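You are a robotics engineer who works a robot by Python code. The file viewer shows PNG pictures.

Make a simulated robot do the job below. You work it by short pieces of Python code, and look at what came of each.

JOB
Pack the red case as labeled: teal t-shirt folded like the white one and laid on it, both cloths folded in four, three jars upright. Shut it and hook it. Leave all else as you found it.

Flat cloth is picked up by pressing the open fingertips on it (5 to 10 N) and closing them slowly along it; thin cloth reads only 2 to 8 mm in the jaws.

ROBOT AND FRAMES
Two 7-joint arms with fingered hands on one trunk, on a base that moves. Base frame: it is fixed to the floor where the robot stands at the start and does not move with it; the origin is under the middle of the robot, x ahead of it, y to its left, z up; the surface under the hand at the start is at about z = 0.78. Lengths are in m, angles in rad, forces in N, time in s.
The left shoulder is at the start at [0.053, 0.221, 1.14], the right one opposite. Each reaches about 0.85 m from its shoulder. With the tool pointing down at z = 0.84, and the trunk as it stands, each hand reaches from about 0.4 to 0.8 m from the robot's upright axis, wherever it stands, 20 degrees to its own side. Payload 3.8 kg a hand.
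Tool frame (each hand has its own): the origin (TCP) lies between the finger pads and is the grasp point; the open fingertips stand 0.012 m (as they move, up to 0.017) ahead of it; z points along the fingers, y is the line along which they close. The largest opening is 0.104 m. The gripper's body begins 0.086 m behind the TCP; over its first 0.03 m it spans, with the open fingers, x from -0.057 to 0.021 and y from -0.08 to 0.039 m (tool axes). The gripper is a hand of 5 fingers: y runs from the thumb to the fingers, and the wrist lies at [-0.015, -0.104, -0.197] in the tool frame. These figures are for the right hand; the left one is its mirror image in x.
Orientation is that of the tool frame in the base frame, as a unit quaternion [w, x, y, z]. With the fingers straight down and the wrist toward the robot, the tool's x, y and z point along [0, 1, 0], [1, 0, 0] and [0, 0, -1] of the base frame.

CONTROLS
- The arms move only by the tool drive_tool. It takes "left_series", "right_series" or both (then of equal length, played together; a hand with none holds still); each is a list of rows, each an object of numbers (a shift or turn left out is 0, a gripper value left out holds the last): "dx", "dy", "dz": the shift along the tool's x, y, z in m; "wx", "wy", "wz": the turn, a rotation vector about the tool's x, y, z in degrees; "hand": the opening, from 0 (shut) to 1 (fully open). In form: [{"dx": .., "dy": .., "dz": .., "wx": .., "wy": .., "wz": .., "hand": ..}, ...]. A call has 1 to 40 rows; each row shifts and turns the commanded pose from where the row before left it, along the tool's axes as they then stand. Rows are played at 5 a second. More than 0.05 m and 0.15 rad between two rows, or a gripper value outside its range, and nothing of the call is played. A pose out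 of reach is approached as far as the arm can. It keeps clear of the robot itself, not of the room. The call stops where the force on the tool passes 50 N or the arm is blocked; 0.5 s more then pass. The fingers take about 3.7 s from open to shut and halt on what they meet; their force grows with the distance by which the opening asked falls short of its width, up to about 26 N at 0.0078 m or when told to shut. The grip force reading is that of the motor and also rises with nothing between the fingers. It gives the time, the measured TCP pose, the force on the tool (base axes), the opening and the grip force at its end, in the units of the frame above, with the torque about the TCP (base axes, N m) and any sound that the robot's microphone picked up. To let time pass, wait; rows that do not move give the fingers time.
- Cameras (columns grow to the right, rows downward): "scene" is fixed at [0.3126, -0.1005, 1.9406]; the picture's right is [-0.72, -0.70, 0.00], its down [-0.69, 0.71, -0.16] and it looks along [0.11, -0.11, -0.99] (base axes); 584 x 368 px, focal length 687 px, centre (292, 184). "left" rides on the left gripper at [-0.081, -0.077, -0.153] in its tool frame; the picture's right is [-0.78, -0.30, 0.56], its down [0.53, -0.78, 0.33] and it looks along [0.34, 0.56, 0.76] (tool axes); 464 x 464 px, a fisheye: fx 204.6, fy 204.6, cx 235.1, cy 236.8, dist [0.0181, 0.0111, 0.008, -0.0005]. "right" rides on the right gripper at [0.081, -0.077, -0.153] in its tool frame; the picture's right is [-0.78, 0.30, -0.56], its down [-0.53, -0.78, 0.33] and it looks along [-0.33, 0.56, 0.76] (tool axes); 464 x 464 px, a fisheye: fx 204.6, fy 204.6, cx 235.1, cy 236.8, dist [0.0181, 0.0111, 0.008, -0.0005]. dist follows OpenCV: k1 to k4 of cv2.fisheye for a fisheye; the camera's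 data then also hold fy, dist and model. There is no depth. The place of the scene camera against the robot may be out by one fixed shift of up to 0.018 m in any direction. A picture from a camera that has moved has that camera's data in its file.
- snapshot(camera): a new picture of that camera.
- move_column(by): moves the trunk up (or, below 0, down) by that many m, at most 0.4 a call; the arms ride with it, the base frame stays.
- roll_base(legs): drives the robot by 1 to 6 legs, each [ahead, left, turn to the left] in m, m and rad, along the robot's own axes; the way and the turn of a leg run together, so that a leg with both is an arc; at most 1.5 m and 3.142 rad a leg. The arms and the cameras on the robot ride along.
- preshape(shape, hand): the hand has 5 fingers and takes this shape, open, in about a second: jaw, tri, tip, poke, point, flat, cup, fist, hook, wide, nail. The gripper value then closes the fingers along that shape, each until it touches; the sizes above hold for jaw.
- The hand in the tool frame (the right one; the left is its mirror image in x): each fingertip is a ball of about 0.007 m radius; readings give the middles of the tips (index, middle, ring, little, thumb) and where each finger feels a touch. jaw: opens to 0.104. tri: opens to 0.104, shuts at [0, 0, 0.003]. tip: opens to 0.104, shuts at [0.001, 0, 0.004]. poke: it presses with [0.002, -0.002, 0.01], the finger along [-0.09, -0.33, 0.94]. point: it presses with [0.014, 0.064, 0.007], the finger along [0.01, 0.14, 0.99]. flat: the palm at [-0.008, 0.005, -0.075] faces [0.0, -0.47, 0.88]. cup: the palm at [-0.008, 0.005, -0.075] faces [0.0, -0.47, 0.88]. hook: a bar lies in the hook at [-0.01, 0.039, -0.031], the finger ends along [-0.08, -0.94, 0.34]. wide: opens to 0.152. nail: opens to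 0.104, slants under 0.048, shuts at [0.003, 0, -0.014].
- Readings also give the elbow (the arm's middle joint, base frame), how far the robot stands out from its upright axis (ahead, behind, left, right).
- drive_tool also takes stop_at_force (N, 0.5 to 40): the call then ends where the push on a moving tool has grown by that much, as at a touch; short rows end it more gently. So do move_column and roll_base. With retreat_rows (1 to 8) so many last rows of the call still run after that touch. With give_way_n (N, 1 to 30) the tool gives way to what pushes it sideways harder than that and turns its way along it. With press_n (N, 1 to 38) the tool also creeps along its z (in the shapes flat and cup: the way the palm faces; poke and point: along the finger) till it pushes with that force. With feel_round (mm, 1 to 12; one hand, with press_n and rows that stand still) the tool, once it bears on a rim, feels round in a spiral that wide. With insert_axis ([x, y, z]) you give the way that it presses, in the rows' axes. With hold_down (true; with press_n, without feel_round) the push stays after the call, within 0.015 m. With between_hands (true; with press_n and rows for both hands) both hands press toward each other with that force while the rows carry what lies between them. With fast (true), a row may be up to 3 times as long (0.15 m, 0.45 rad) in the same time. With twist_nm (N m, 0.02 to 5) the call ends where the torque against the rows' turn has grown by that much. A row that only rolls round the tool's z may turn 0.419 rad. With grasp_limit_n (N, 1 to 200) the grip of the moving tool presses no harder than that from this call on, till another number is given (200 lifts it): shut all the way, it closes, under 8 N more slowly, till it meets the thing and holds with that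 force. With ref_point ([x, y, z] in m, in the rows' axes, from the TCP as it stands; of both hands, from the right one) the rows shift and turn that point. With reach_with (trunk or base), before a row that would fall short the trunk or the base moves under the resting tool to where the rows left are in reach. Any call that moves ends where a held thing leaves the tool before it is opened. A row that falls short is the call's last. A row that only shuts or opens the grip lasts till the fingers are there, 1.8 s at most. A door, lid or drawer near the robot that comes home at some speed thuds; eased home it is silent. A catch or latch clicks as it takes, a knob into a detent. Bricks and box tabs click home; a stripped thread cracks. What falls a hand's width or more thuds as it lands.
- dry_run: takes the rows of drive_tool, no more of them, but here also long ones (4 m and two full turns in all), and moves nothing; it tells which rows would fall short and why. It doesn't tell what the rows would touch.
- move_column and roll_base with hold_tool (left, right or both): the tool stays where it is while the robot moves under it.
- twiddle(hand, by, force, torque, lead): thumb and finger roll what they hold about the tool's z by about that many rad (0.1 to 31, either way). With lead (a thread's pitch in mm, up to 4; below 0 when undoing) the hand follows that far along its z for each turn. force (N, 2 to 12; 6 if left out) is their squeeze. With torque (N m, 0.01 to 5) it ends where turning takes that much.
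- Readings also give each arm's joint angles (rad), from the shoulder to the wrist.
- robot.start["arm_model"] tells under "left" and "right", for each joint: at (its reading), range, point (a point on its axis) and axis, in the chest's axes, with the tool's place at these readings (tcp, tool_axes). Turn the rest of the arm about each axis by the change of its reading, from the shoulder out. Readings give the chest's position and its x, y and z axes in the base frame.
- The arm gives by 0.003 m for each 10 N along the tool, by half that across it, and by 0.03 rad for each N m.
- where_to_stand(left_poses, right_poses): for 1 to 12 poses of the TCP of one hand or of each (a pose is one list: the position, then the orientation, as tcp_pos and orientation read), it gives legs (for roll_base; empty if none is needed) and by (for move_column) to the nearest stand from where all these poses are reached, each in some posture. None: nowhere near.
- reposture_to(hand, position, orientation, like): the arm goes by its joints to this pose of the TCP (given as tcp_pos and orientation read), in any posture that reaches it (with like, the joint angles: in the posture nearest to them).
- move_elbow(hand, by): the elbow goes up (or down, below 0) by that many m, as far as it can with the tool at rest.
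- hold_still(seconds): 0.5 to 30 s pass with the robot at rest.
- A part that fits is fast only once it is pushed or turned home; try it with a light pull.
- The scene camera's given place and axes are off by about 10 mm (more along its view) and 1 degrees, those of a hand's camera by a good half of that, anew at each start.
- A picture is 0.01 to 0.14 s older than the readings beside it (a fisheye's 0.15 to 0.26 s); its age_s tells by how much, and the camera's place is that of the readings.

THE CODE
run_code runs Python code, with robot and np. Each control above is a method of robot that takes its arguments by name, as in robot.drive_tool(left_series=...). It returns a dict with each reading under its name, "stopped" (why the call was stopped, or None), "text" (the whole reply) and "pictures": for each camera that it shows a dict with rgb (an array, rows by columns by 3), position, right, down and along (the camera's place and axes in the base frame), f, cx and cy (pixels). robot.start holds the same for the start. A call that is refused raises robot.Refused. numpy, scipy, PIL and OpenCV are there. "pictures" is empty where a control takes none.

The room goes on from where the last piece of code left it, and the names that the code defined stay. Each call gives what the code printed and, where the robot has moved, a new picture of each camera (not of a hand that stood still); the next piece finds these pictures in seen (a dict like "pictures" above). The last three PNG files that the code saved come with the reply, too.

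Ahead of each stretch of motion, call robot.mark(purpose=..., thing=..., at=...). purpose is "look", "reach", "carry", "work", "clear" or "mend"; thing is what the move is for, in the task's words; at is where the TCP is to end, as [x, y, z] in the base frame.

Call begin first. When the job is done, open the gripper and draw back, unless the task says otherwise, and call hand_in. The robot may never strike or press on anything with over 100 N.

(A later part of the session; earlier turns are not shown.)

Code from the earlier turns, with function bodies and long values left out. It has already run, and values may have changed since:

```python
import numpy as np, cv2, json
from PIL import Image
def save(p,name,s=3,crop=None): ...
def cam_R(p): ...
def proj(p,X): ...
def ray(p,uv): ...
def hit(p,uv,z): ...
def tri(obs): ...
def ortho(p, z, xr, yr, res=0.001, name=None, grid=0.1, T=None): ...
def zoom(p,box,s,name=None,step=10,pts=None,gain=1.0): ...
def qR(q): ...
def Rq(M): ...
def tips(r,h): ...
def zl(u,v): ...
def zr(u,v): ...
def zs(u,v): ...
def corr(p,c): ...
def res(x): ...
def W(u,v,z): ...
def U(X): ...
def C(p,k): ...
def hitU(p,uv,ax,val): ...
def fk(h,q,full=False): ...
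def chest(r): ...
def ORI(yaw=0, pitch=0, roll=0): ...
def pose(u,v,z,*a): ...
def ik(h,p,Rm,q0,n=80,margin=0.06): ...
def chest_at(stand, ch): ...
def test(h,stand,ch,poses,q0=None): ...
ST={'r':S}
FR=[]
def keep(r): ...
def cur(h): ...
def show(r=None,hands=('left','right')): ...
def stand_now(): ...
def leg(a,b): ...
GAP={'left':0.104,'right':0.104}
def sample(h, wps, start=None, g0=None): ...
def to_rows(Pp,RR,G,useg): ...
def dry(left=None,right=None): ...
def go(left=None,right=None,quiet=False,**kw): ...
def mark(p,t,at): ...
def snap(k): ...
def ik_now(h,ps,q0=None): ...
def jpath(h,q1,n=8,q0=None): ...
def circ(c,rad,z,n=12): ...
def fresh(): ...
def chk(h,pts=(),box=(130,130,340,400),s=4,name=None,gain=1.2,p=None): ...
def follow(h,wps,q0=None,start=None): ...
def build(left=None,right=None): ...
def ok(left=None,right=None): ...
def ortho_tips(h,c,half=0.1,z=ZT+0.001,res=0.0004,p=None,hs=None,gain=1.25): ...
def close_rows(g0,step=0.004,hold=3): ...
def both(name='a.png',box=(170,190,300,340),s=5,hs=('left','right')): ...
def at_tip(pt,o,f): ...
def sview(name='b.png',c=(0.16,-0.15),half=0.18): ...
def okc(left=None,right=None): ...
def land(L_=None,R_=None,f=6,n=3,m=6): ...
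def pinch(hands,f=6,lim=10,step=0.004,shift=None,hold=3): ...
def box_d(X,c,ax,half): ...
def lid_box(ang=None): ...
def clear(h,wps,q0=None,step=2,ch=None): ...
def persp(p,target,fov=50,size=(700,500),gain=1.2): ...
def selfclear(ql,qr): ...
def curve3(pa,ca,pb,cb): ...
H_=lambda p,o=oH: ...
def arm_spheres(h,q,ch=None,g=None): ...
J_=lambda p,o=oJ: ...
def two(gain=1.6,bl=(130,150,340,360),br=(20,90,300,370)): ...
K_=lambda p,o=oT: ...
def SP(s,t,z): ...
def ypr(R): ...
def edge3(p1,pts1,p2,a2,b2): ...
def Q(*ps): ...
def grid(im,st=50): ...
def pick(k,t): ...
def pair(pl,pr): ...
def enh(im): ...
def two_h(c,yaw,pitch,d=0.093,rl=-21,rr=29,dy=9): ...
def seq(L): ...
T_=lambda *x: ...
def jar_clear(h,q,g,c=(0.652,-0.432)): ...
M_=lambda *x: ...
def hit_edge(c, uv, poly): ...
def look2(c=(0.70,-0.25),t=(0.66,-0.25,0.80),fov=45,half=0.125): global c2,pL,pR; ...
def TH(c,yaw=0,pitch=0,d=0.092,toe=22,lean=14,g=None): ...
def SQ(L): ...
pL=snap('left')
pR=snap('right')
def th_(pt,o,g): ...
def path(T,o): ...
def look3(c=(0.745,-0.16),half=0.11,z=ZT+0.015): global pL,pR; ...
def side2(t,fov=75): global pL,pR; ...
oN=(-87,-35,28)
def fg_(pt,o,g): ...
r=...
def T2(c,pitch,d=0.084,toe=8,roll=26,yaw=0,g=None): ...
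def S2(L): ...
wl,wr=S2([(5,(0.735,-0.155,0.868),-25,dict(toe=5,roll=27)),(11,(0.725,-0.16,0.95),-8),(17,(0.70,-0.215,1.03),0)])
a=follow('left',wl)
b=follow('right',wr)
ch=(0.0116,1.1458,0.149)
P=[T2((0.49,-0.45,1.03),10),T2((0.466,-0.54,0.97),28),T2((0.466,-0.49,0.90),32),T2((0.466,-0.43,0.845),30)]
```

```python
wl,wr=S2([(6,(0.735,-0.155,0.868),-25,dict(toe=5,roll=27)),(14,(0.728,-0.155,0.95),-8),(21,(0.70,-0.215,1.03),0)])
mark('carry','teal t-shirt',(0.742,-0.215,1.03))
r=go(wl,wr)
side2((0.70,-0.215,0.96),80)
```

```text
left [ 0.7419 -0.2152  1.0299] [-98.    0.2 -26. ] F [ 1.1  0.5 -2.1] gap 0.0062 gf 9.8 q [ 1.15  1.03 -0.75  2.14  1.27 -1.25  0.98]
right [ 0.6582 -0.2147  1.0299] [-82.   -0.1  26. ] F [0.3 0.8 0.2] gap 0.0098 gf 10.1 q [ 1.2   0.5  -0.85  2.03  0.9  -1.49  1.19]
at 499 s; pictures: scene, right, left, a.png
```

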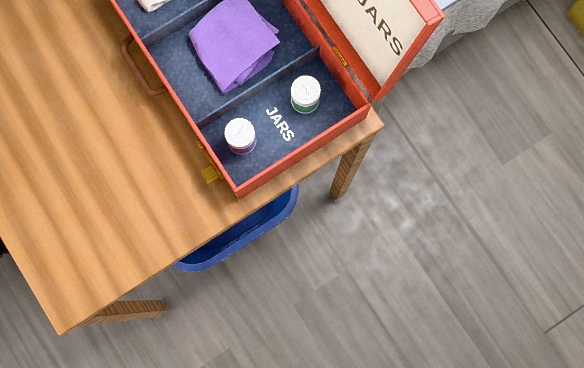

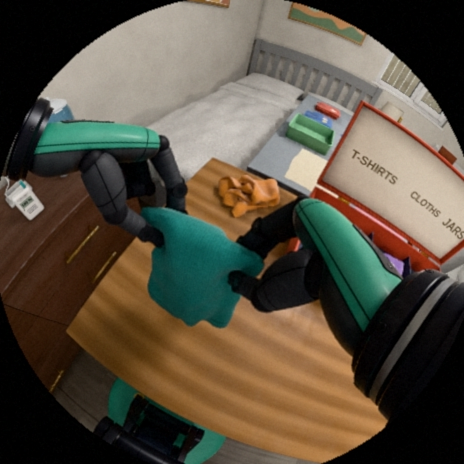

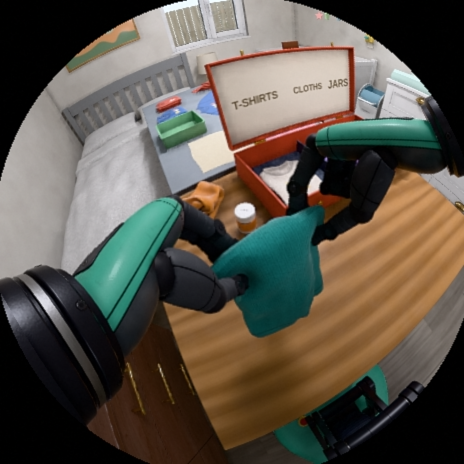

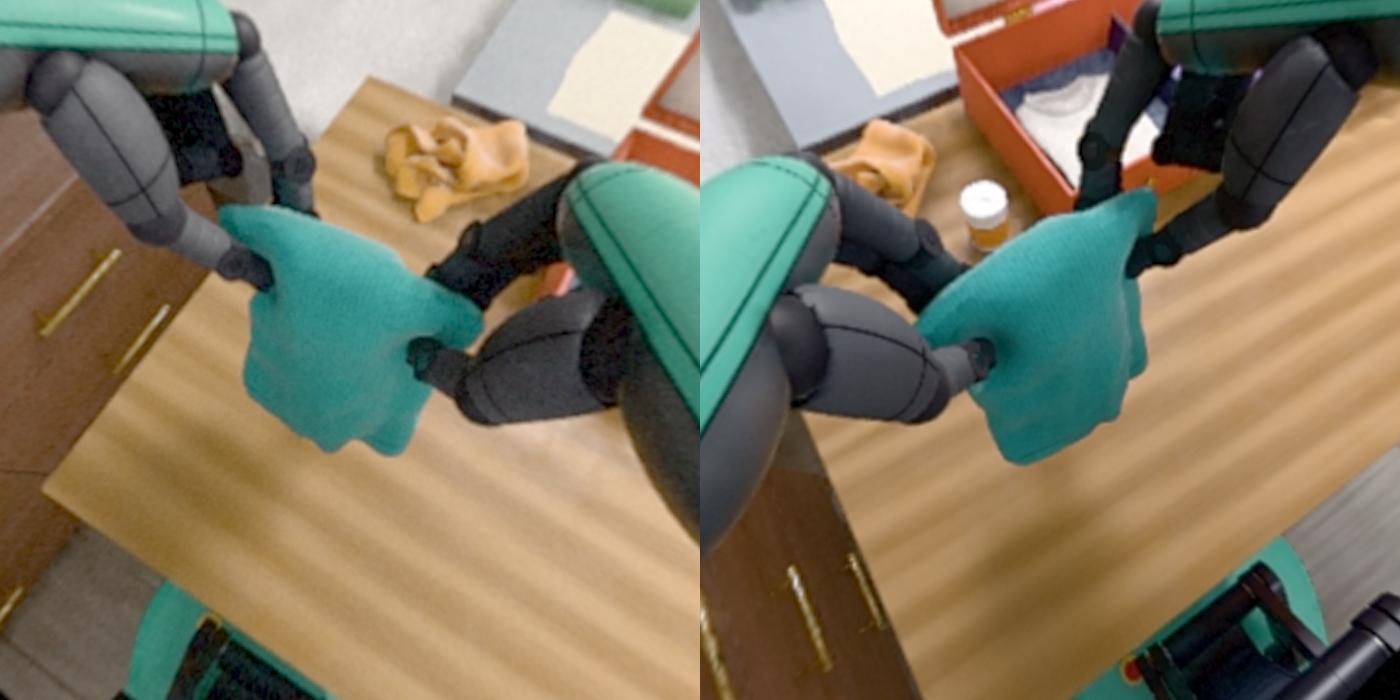

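```python
a,cl=persp(pL,(0.70,-0.215,0.96),fov=80,size=(700,700),gain=1.5); b,cr=persp(pR,(0.70,-0.215,0.96),fov=80,size=(700,700),gain=1.8)
for nm,ur,ul in [('+u',(249,388),(315,462)),('mid',(332,452),(418,415)),('-u',(395,455),(444,372)),('rthumb',(424,358),(437,262))]:
    X,e=tri([(cr,ur),(cl,ul)]); print(nm,U(X).round(4),e)
lg=leg(stand_now(),(0.50,0.234,-90)); print(stand_now(),lg)
mark('carry','teal t-shirt',(0.613,-0.253,1.03))
r=keep(robot.roll_base(legs=[lg])); show(r); print(stand_now())
```

```text
+u [ 0.7517 -0.1699  0.9278] [[1.8, -3.4], [2.3, 3.4]]
mid [ 0.6807 -0.1606  0.9337] [[1.4, -3.0], [1.9, 2.6]]
-u [ 0.645  -0.1788  0.9216] [[0.3, -0.6], [0.4, 0.5]]
rthumb [ 0.6576 -0.206   1.0329] [[1.3, -2.7], [1.5, 2.4]]
(np.float64(0.6281952968014307), np.float64(0.2723769429973147), np.float64(-90.14485376939119)) [0.03853897264194383, -0.12814671670163147, 0.0025281752098008513]
left [ 0.6165 -0.2534  1.0299] [-97.8   0.3 -26.1] F [ 1.3  0.7 -1.7] gap 0.0062 gf 10.0 q [ 1.15  1.03 -0.75  2.14  1.27 -1.24  0.98]
right [ 0.5325 -0.2533  1.0302] [-81.9  -0.   26. ] F [0.  0.7 0.4] gap 0.0098 gf 10.7 q [ 1.2   0.5  -0.85  2.03  0.9  -1.49  1.19]
(np.float64(0.4987851526708725), np.float64(0.2345401276436388), np.float64(-89.62919175377345))
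at 501 s; pictures: scene, right, left
```

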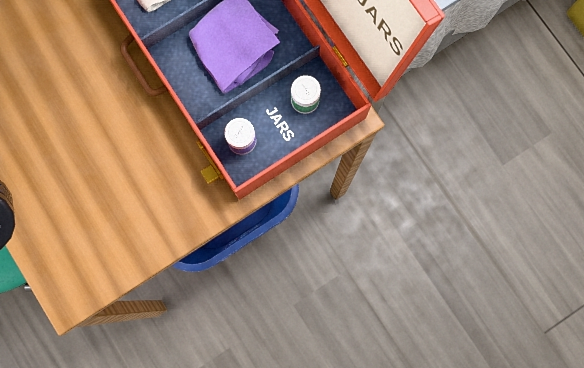

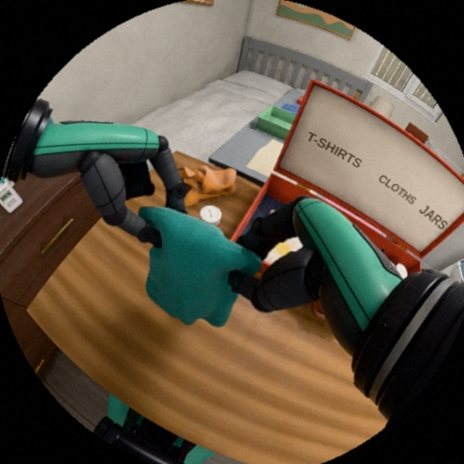

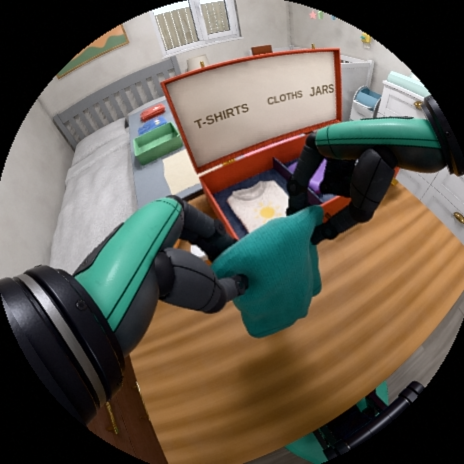

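```python
pL=snap('left'); pR=snap('right')
Image.fromarray(np.hstack([ortho_tips('right',(0.46,-0.49),half=0.16,p=pR,res=0.00045,gain=1.8,z=0.797),ortho_tips('left',(0.46,-0.49),half=0.16,p=pL,res=0.00045,gain=1.4,z=0.797)])).save('a.png')
wl,wr=S2([(6,(0.50,-0.36,1.04),8),(12,(0.468,-0.48,1.02),22),(17,(0.466,-0.53,0.975),30),(23,(0.466,-0.49,0.90),32),(29,(0.466,-0.43,0.845),30)])
clear('left',wl,step=4); clear('right',wr,step=4)
a=follow('left',wl); b=follow('right',wr); print([selfclear(a[i][0],b[i][0])[0] for i in range(0,30,4)]); print(ok(wl,wr))
```

```text
0 [ 1.15  1.03 -0.75  2.14  1.27 -1.24  0.98] err 0.000 lid 0.357 finger case 0.185 finger
4 [ 1.25  0.78 -0.84  1.93  1.1  -1.23  0.96] err 0.000 lid 0.291 finger case 0.152 finger
8 [ 1.31  0.57 -0.92  1.63  0.96 -1.07  0.85] err 0.000 lid 0.207 finger case 0.146 finger
12 [ 1.32  0.42 -0.95  1.33  0.87 -0.79  0.7 ] err 0.000 lid 0.133 finger case 0.131 finger
16 [ 1.3   0.32 -0.97  1.09  0.87 -0.53  0.55] err 0.000 lid 0.085 finger case 0.099 finger
20 [ 1.18  0.34 -0.97  1.13  0.75 -0.42  0.6 ] err 0.000 lid 0.088 finger case 0.051 finger
24 [ 1.    0.38 -0.9   1.28  0.55 -0.4   0.71] err 0.000 lid 0.116 finger case 0.003 finger
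28 [ 0.82  0.42 -0.84  1.44  0.39 -0.44  0.78] err 0.000 lid 0.154 finger case -0.039 finger
0 [ 1.2   0.5  -0.85  2.03  0.9  -1.49  1.19] err 0.000 lid 0.345 finger case 0.169 finger
4 [ 1.19  0.58 -0.78  1.9   0.94 -1.35  0.99] err 0.000 lid 0.287 finger case 0.150 finger
8 [ 1.2   0.58 -0.75  1.65  0.95 -1.13  0.74] err 0.000 lid 0.207 finger case 0.146 finger
12 [ 1.2   0.5  -0.75  1.37  0.94 -0.85  0.5 ] err 0.000 lid 0.133 finger case 0.131 finger
16 [ 1.19  0.41 -0.76  1.14  1.   -0.6   0.29] err 0.000 lid 0.085 finger case 0.099 finger
20 [ 1.07  0.43 -0.77  1.18  0.98 -0.48  0.27] err 0.000 lid 0.088 finger case 0.051 finger
24 [ 0.9   0.48 -0.74  1.33  0.85 -0.42  0.35] err 0.000 lid 0.116 finger case 0.003 finger
28 [ 0.72  0.52 -0.69  1.49  0.7  -0.42  0.45] err 0.000 lid 0.154 finger case -0.039 finger
[np.float64(0.041), np.float64(0.044), np.float64(0.044), np.float64(0.044), np.float64(0.045), np.float64(0.045), np.float64(0.045), np.float64(0.045)]
True
at 504 s; pictures: scene, a.png
```

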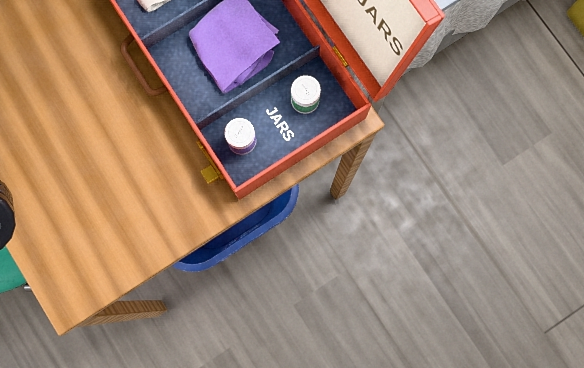

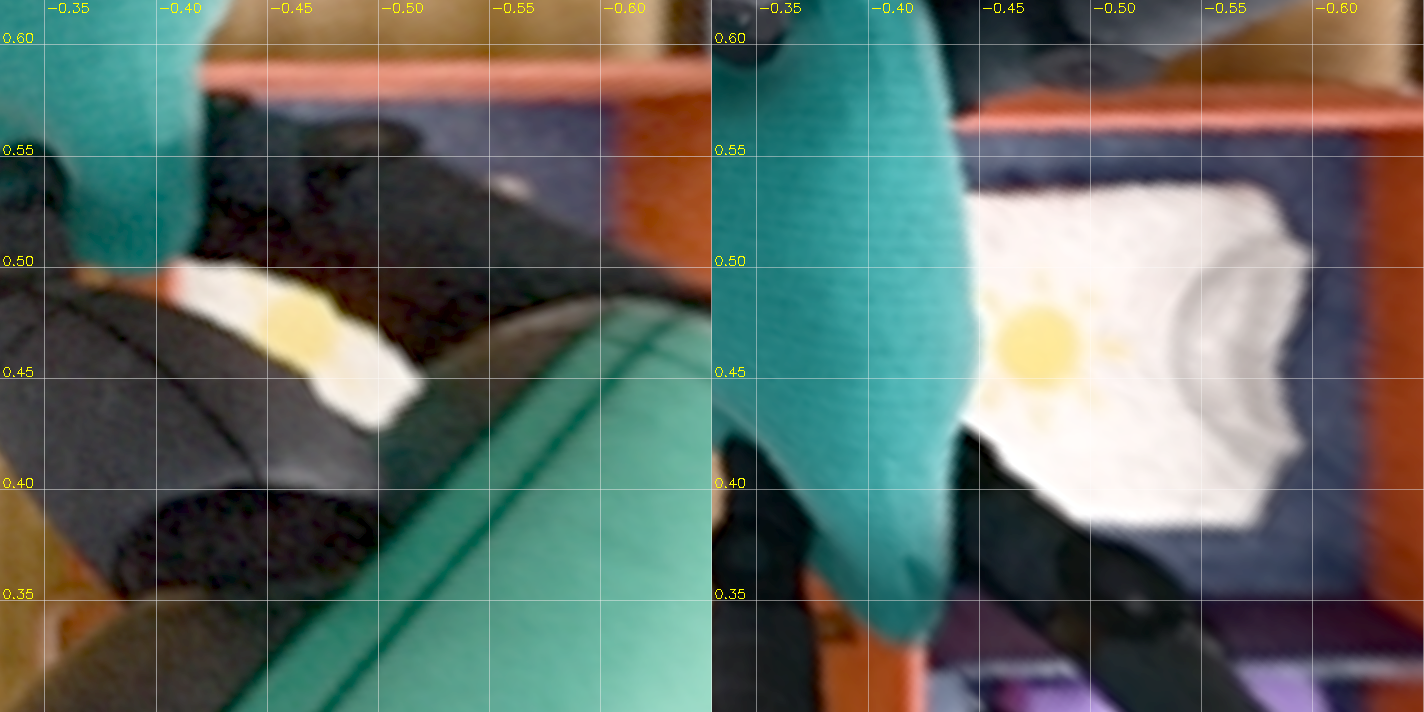

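```python
wl,wr=S2([(7,(0.50,-0.36,1.04),8),(14,(0.466,-0.48,1.02),22),(21,(0.463,-0.535,0.965),30)])
mark('carry','teal t-shirt',(0.505,-0.535,0.965))
r=go(wl,wr)
side2((0.463,-0.53,0.88),70)
print(U(pL['position']),U(pR['position']))
```

```text
left [ 0.5053 -0.5344  0.9643] [-98.   29.9 -25.8] F [ 1.1  0.5 -1.9] gap 0.0062 gf 9.4 q [ 1.27  0.28 -0.96  1.02  0.88 -0.47  0.49]
right [ 0.4207 -0.5357  0.9646] [-82.1  30.2  26.2] F [ 0.7  1.  -0.2] gap 0.0092 gf 9.9 q [ 1.17  0.38 -0.76  1.08  1.05 -0.53  0.19]
[ 0.5212 -0.384   1.0729] [ 0.4082 -0.3846  1.0746]
at 509 s; pictures: scene, right, left, a.png
```

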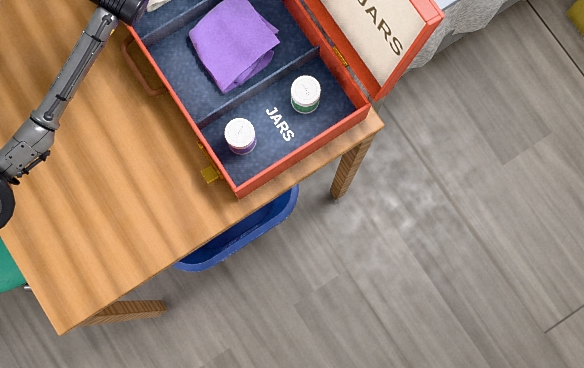

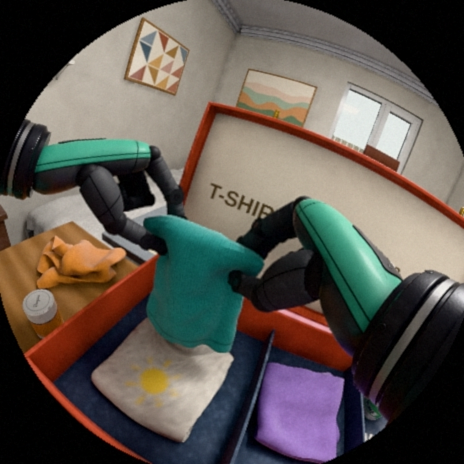

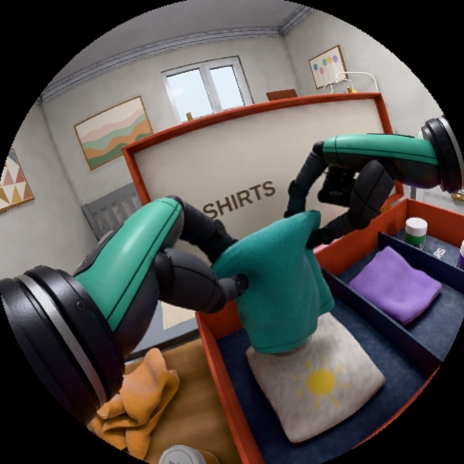

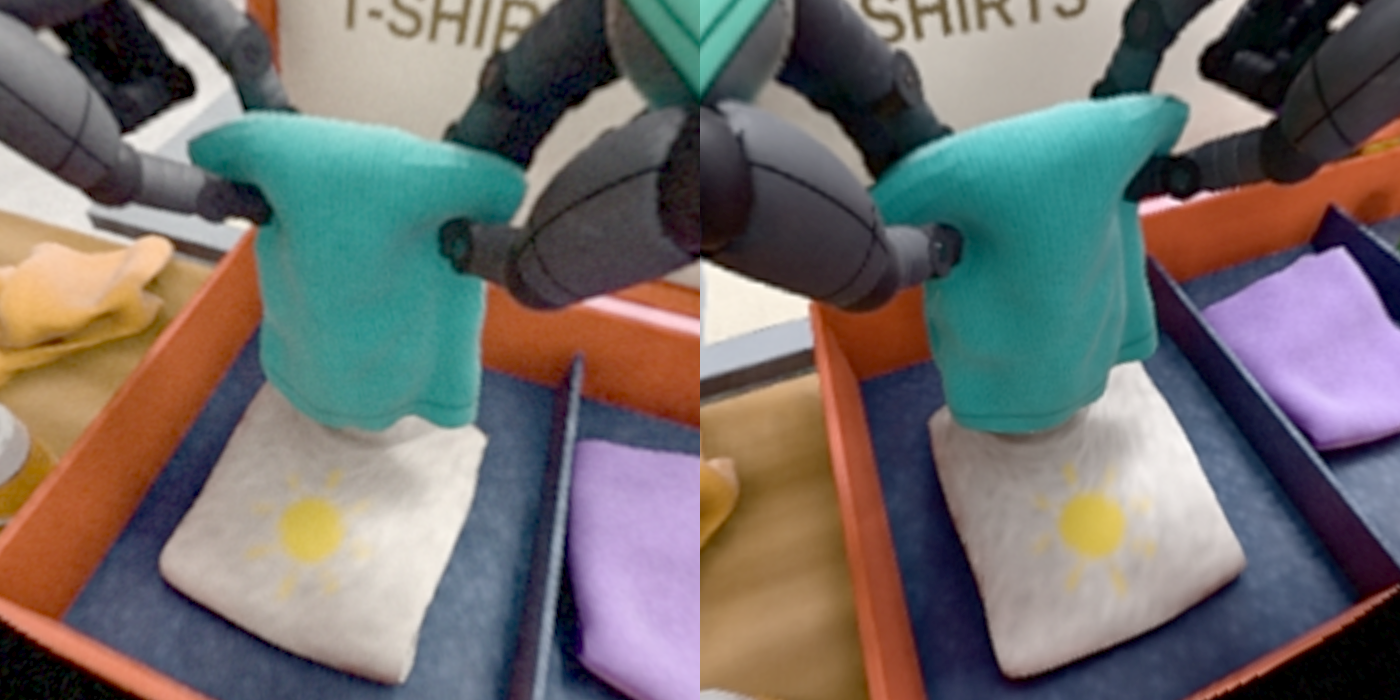

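```python
a,cl=persp(pL,(0.463,-0.53,0.88),fov=70,size=(700,700),gain=1.5); b,cr=persp(pR,(0.463,-0.53,0.88),fov=70,size=(700,700),gain=1.8)
for nm,ur,ul in [('hem+u',(266,378),(255,420)),('hem-u',(474,422),(455,357)),('sun',(312,530),(392,522)),('w front+u',(162,575),(306,675)),('w front-u',(404,681),(544,570)),('w sh-u',(487,435),(442,364)),('rthumb',(455,240),(440,186)),('lthumb',(255,205),(245,245))]:
    X,e=tri([(cr,ur),(cl,ul)]); print(nm,U(X).round(4),e)
def wall_clear(h,q,g):
    X,r_,n_=arm_spheres(h,q,g=g); out=[]
    for nm,c,hs in [('front',(0.303,-0.373,0.8185),(0.275,0.005,0.0415)),('side+',(0.573,-0.4965,0.8185),(0.005,0.1285,0.0415)),('div2',(0.348,-0.4965,0.803),(0.003,0.12,0.022)),('div1',(0.172,-0.4965,0.803),(0.003,0.12,0.022)),('side-',(0.033,-0.4965,0.8185),(0.005,0.1285,0.0415)),('back',(0.303,-0.62,0.8185),(0.275,0.005,0.0415))]:
        d=box_d(X,np.array(c),np.eye(3),np.array(hs))-r_; out.append((round(float(d.min()),3),nm))
    return sorted(out)[:2]
for c,p in [((0.463,-0.432,0.85),15),((0.463,-0.436,0.845),15),((0.463,-0.436,0.845),22),((0.463,-0.436,0.855),30),((0.463,-0.436,0.84),8)]:
    A,B=T2(c,p); ql,_=ik_now('left',A[0]+A[1],np.array(ST['r']['left_joint angles'])); qr,_=ik_now('right',B[0]+B[1],np.array(ST['r']['right_joint angles']))
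    print(c,p,wall_clear('left',ql,0.008),wall_clear('left',ql,0.03),wall_clear('right',qr,0.03))
```

```text
hem+u [ 0.5161 -0.532   0.8346] [[1.7, -7.5], [3.2, 7.7]]
hem-u [ 0.3944 -0.5345  0.8401] [[-1.1, 3.6], [-1.0, -3.2]]
sun [ 0.4616 -0.4681  0.7954] [[1.1, -3.5], [1.4, 3.3]]
w front+u [ 0.5295 -0.419   0.7873] [[1.3, -2.6], [1.0, 3.2]]
w front-u [ 0.3927 -0.4184  0.7838] [[0.1, -0.6], [0.3, 0.4]]
w sh-u [ 0.382  -0.5593  0.795 ] [[-0.2, 0.7], [-0.2, -0.6]]
rthumb [ 0.4234 -0.5326  0.9598] [[0.8, -3.5], [0.7, 3.2]]
lthumb [ 0.5033 -0.5303  0.9561] [[0.4, -3.1], [1.0, 3.3]]
(0.463, -0.432, 0.85) 15 [(0.006, 'side+'), (0.014, 'front')] [(0.004, 'front'), (0.007, 'side+')] [(0.004, 'front'), (0.024, 'div2')]
(0.463, -0.436, 0.845) 15 [(0.006, 'side+'), (0.014, 'front')] [(0.007, 'front'), (0.007, 'side+')] [(0.007, 'front'), (0.023, 'div2')]
(0.463, -0.436, 0.845) 22 [(0.006, 'side+'), (0.007, 'front')] [(0.002, 'front'), (0.006, 'side+')] [(0.002, 'front'), (0.024, 'div2')]
(0.463, -0.436, 0.855) 30 [(0.007, 'front'), (0.007, 'side+')] [(0.003, 'front'), (0.009, 'side+')] [(0.003, 'front'), (0.03, 'div2')]
(0.463, -0.436, 0.84) 8 [(-0.001, 'side+'), (0.017, 'front')] [(0.0, 'side+'), (0.009, 'front')] [(0.009, 'front'), (0.02, 'div2')]
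at 509 s; pictures: none, as the robot has not moved
```

```python
wl,wr=S2([(5,(0.463,-0.547,0.95),46),(9,(0.463,-0.533,0.918),46),(14,(0.463,-0.488,0.882),38),(20,(0.463,-0.441,0.848),22)])
a=follow('left',wl); b=follow('right',wr)
for i in range(0,21,2): print(i,a[i][0].round(2),b[i][0].round(2),selfclear(a[i][0],b[i][0])[0],wall_clear('left',a[i][0],0.008),wall_clear('right',b[i][0],0.008)[0])
print(ok(wl,wr))
```

```text
0 [ 1.27  0.28 -0.97  1.01  0.88 -0.47  0.49] [ 1.17  0.38 -0.76  1.07  1.06 -0.53  0.19] 0.045 [(0.083, 'side+'), (0.095, 'back')] (0.095, 'back')
2 [ 1.23  0.28 -0.95  1.02  0.81 -0.35  0.5 ] [ 1.13  0.38 -0.75  1.08  1.09 -0.41  0.1 ] 0.045 [(0.083, 'side+'), (0.091, 'back')] (0.091, 'back')
4 [ 1.17  0.26 -0.93  0.98  0.72 -0.15  0.47] [ 1.09  0.39 -0.8   1.05  1.36 -0.2  -0.21] 0.045 [(0.079, 'side+'), (0.084, 'back')] (0.084, 'back')
6 [ 1.15  0.25 -0.93  0.96  0.71 -0.09  0.46] [ 1.07  0.37 -0.78  1.02  1.55 -0.17 -0.44] 0.045 [(0.07, 'side+'), (0.076, 'back')] (0.076, 'back')
8 [ 1.09  0.25 -0.9   0.98  0.67 -0.07  0.45] [ 1.01  0.37 -0.75  1.04  1.6  -0.16 -0.53] 0.045 [(0.054, 'side+'), (0.065, 'back')] (0.065, 'back')
10 [ 1.02  0.25 -0.84  1.03  0.63 -0.09  0.43] [ 0.97  0.39 -0.76  1.09  1.58 -0.14 -0.5 ] 0.045 [(0.039, 'side+'), (0.052, 'front')] (0.048, 'front')
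12 [ 0.94  0.26 -0.77  1.13  0.58 -0.19  0.44] [ 0.9   0.42 -0.72  1.18  1.17 -0.19 -0.1 ] 0.045 [(0.026, 'side+'), (0.044, 'front')] (0.04, 'front')
14 [ 0.88  0.28 -0.73  1.22  0.54 -0.3   0.46] [ 0.82  0.4  -0.62  1.28  0.96 -0.32  0.06] 0.045 [(0.017, 'side+'), (0.041, 'front')] (0.037, 'front')
16 [ 0.84  0.29 -0.71  1.3   0.54 -0.43  0.5 ] [ 0.76  0.4  -0.57  1.35  0.84 -0.45  0.17] 0.045 [(0.015, 'side+'), (0.031, 'front')] (0.031, 'front')
18 [ 0.83  0.31 -0.71  1.35  0.56 -0.56  0.54] [ 0.74  0.41 -0.55  1.4   0.79 -0.59  0.27] 0.044 [(0.006, 'side+'), (0.02, 'front')] (0.02, 'front')
20 [ 0.83  0.31 -0.72  1.37  0.57 -0.62  0.55] [ 0.74  0.41 -0.55  1.42  0.78 -0.65  0.3 ] 0.044 [(0.006, 'side+'), (0.012, 'front')] (0.012, 'front')
True
at 511 s; pictures: scene
```

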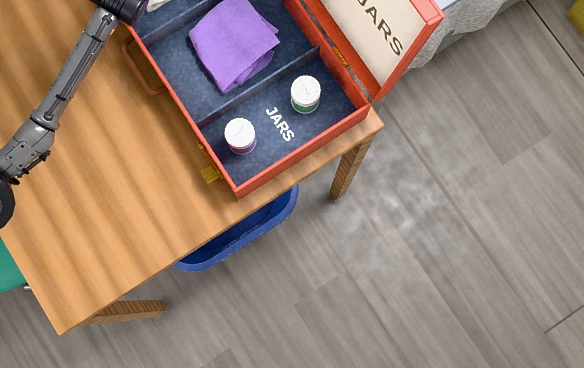

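```python
wl,wr=S2([(5,(0.463,-0.549,0.95),42),(10,(0.463,-0.535,0.918),42),(13,(0.463,-0.512,0.898),40)])
mark('carry','teal t-shirt',(0.505,-0.441,0.848))
r=go(wl,wr)
side2((0.463,-0.53,0.85),70)
```

```text
left [ 0.5045 -0.5128  0.8981] [-97.7  40.1 -26.4] F [ 1.1  0.5 -2.2] gap 0.0062 gf 9.8 q [ 0.99  0.27 -0.8   1.1   0.62 -0.22  0.45]
right [ 0.4211 -0.5116  0.8978] [-81.9  39.9  26. ] F [0.6 0.5 0.1] gap 0.0092 gf 10.0 q [ 0.94  0.42 -0.74  1.17  1.11 -0.24 -0.  ]
at 514 s; pictures: scene, right, left, a.png
```

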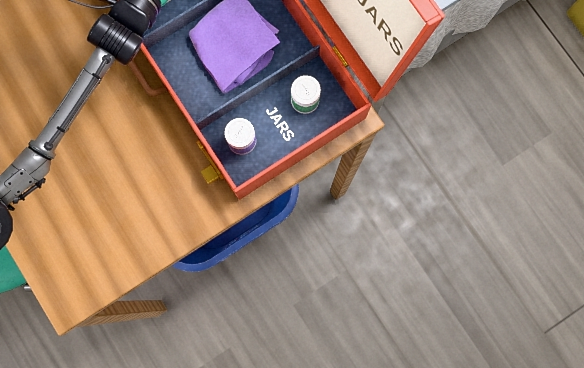

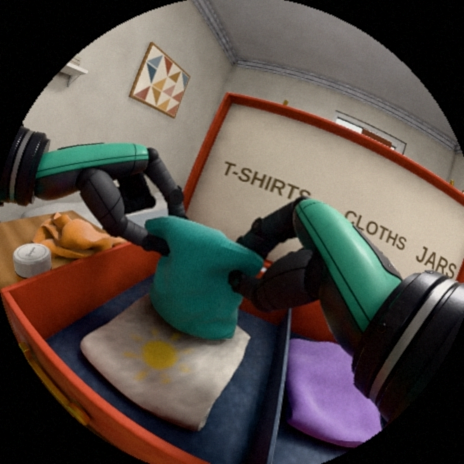

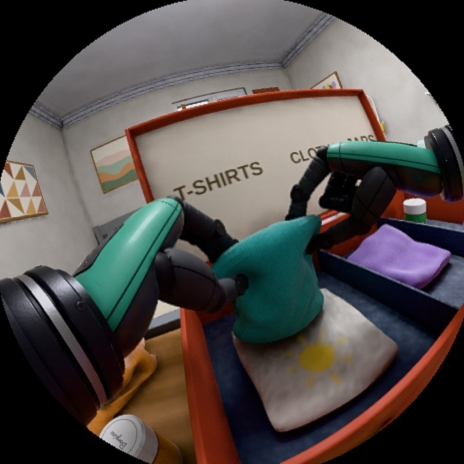

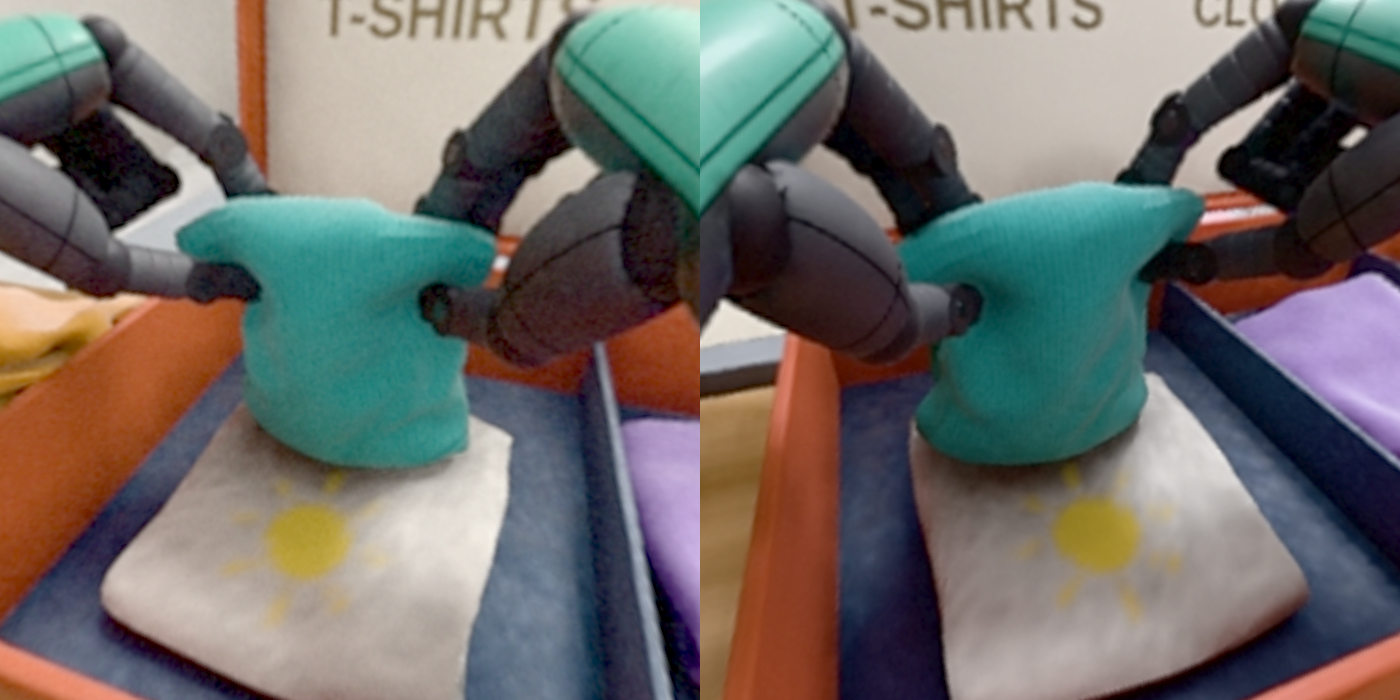

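```python
wl,wr=S2([(5,(0.463,-0.475,0.873),35),(11,(0.463,-0.440,0.846),24)])
r=go(wl,wr)
side2((0.463,-0.48,0.83),80)
```

```text
left [ 0.5049 -0.4399  0.8458] [-98.2  24.  -25.5] F [ 1.2  0.5 -1.7] gap 0.0062 gf 9.9 q [ 0.83  0.34 -0.75  1.38  0.54 -0.58  0.59]
right [ 0.4209 -0.4402  0.8467] [-82.1  23.8  26.2] F [0.4 0.6 0. ] gap 0.0076 gf 9.9 q [ 0.74  0.45 -0.6   1.44  0.78 -0.59  0.34]
at 517 s; pictures: scene, right, left, a.png
```

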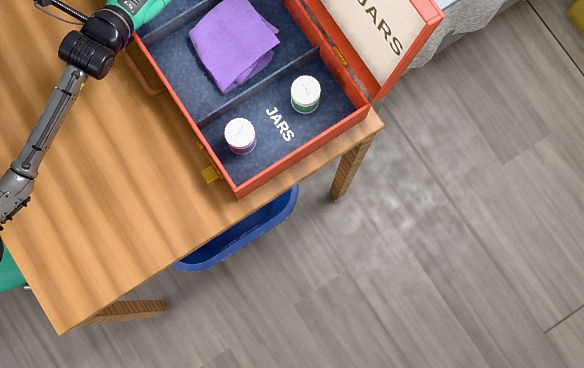

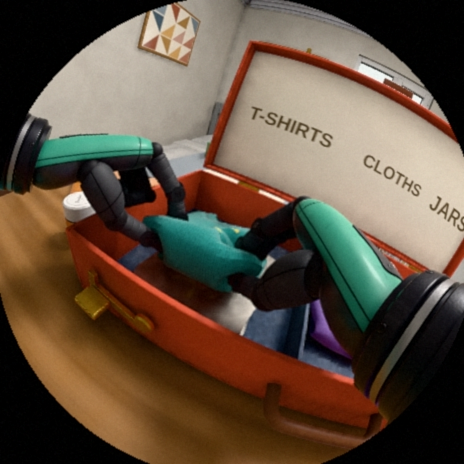

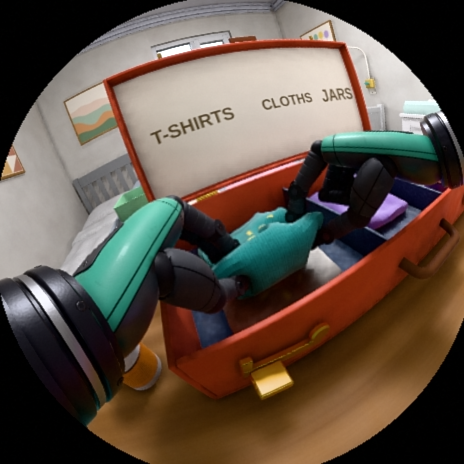

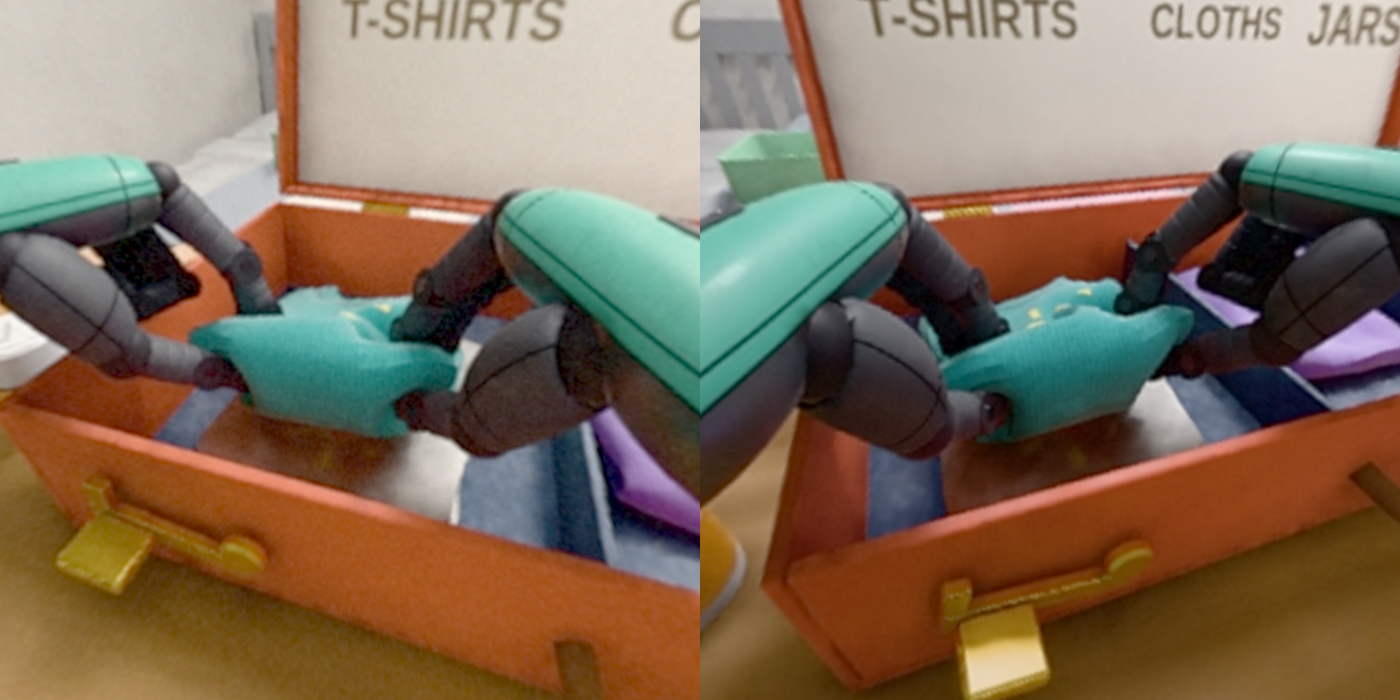

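```python
GAP['left']=GAP['right']=0.0
wl,wr=S2([(1,(0.463,-0.440,0.845),24,dict(g=0.008)),(5,(0.463,-0.443,0.845),24,dict(g=0.028)),(10,(0.463,-0.434,0.882),22,dict(d=0.125)),(16,(0.463,-0.425,0.94),5,dict(d=0.15,roll=20,g=0.04))])
a=follow('left',wl); b=follow('right',wr)
for i in range(0,17,2): print(i,selfclear(a[i][0],b[i][0])[0],wall_clear('left',a[i][0],0.028),wall_clear('right',b[i][0],0.028)[0])
mark('clear','teal t-shirt',wl[-1][1])
r=go(wl,wr)
pL=snap('left'); pR=snap('right')
Image.fromarray(np.hstack([ortho_tips('right',(0.46,-0.49),half=0.16,p=pR,res=0.00045,gain=1.8,z=0.815),ortho_tips('left',(0.46,-0.49),half=0.16,p=pL,res=0.00045,gain=1.4,z=0.815)])).save('a.png')
```

```text
0 0.044 [(0.004, 'front'), (0.005, 'side+')] (0.005, 'front')
2 0.044 [(0.003, 'front'), (0.004, 'side+')] (0.003, 'front')
4 0.044 [(0.004, 'side+'), (0.005, 'front')] (0.005, 'front')
6 0.048 [(0.005, 'side+'), (0.007, 'front')] (0.007, 'front')
8 0.067 [(0.005, 'side+'), (0.011, 'front')] (0.011, 'front')
10 0.085 [(0.0, 'side+'), (0.022, 'front')] (0.022, 'front')
12 0.096 [(0.02, 'side+'), (0.038, 'front')] (0.038, 'front')
14 0.081 [(0.043, 'side+'), (0.059, 'front')] (0.059, 'front')
16 0.072 [(0.053, 'side+'), (0.07, 'front')] (0.07, 'front')
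left [ 0.5387 -0.4246  0.9408] [-98.1   5.2 -20.3] F [ 0.9  0.6 -1.4] gap 0.0378 gf 0.0 q [ 1.1   0.36 -0.72  1.43  0.76 -1.18  0.62]
right [ 0.3887 -0.4236  0.9403] [-81.9   5.1  20. ] F [0.6 0.6 0. ] gap 0.0381 gf 0.1 q [ 1.03  0.49 -0.6   1.48  0.85 -1.2   0.48]
at 521 s; pictures: scene, right, left, a.png
```

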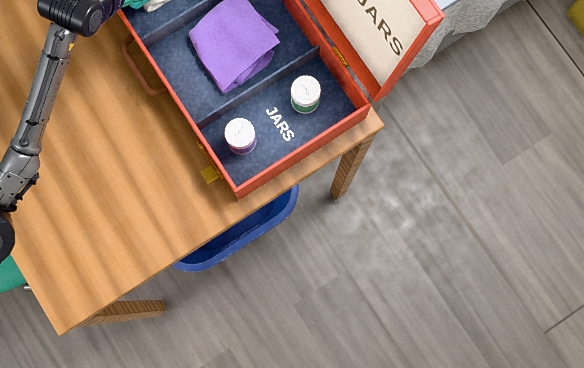

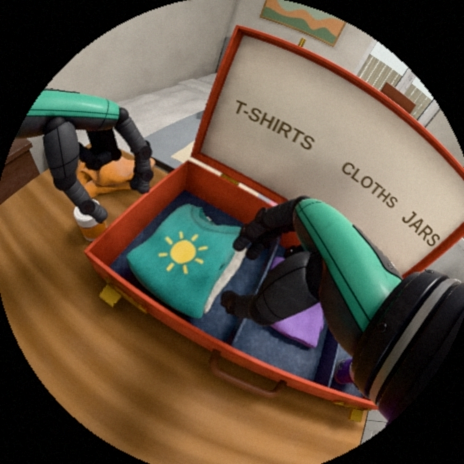

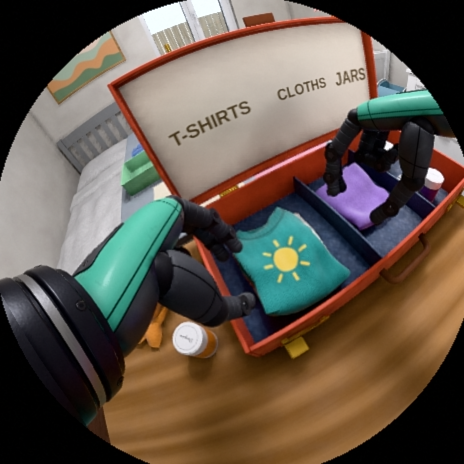

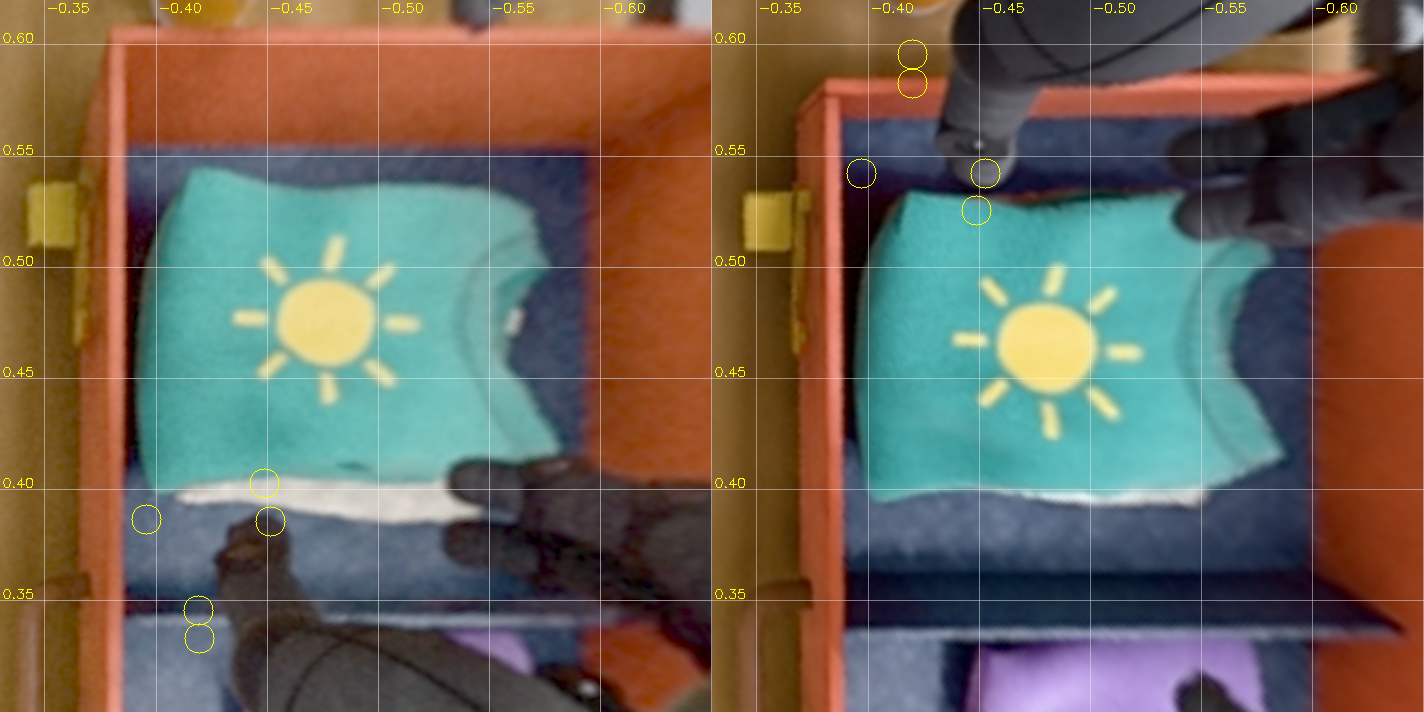

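```python
print([(k,round(r['clock'],1),U(p['position']).round(2).tolist()) for k,p,r in FR if k!='scene' and np.linalg.norm(U(p['position'])-np.array([0.74,-0.55,0.8]))<0.41][-60:])
```

```text
[('right', 186.2, [0.56, -0.23, 0.98]), ('right', 186.2, [0.56, -0.23, 0.98]), ('right', 249.6, [0.79, -0.25, 1.0]), ('right', 249.6, [0.79, -0.25, 1.0]), ('right', 258.5, [0.61, -0.25, 0.99]), ('right', 258.5, [0.61, -0.25, 0.99]), ('right', 261.5, [0.6, -0.25, 0.95]), ('right', 261.5, [0.6, -0.25, 0.95]), ('right', 264.8, [0.6, -0.26, 0.95]), ('right', 264.8, [0.6, -0.26, 0.95]), ('left', 280.8, [0.84, -0.26, 1.05]), ('left', 280.8, [0.84, -0.26, 1.05]), ('right', 387.1, [0.75, -0.28, 0.99]), ('left', 387.1, [0.84, -0.31, 1.0]), ('right', 387.1, [0.75, -0.28, 0.99]), ('left', 387.1, [0.84, -0.31, 1.0]), ('left', 409.8, [0.67, -0.25, 0.99]), ('left', 409.8, [0.67, -0.25, 0.99]), ('left', 412.9, [0.65, -0.25, 0.98]), ('left', 412.9, [0.65, -0.25, 0.98]), ('left', 417.1, [0.86, -0.21, 0.89]), ('left', 417.1, [0.86, -0.21, 0.89]), ('left', 426.5, [0.68, -0.22, 0.99]), ('left', 429.9, [0.67, -0.22, 0.99]), ('left', 432.8, [0.86, -0.18, 0.89]), ('left', 438.0, [0.73, -0.23, 1.05]), ('left', 444.3, [0.73, -0.23, 1.05]), ('left', 447.0, [0.65, -0.23, 0.97]), ('left', 452.4, [0.65, -0.21, 0.94]), ('left', 482.0, [0.73, -0.21, 0.99]), ('left', 485.4, [0.73, -0.21, 0.98]), ('right', 491.5, [0.7, -0.2, 1.0]), ('right', 493.9, [0.7, -0.2, 1.0]), ('left', 509.0, [0.52, -0.38, 1.08]), ('left', 514.1, [0.52, -0.34, 0.98]), ('left', 516.8, [0.52, -0.3, 0.97])]
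at 521 s; pictures: none, as the robot has not moved
```

```python
ims=[]
for k,t in [('left',387.1),('right',387.1),('left',280.8),('left',447.0),('left',485.4),('right',264.8),('left',509.0),('right',249.6)]:
    p=pick(k,t); im,_=persp(p,(0.74,-0.545,0.79),fov=np.degrees(2*np.arctan(0.14/np.linalg.norm(U(p['position'])-np.array([0.74,-0.545,0.79])))),size=(480,400),gain=1.2)
    cv2.putText(im,'%s %s'%(k,U(p['position']).round(2)),(5,15),0,.45,(255,255,0),1); ims.append(im)
Image.fromarray(np.vstack([np.hstack(ims[:4]),np.hstack(ims[4:])])).save('a.png')
```

```text
at 521 s; pictures: a.png
```

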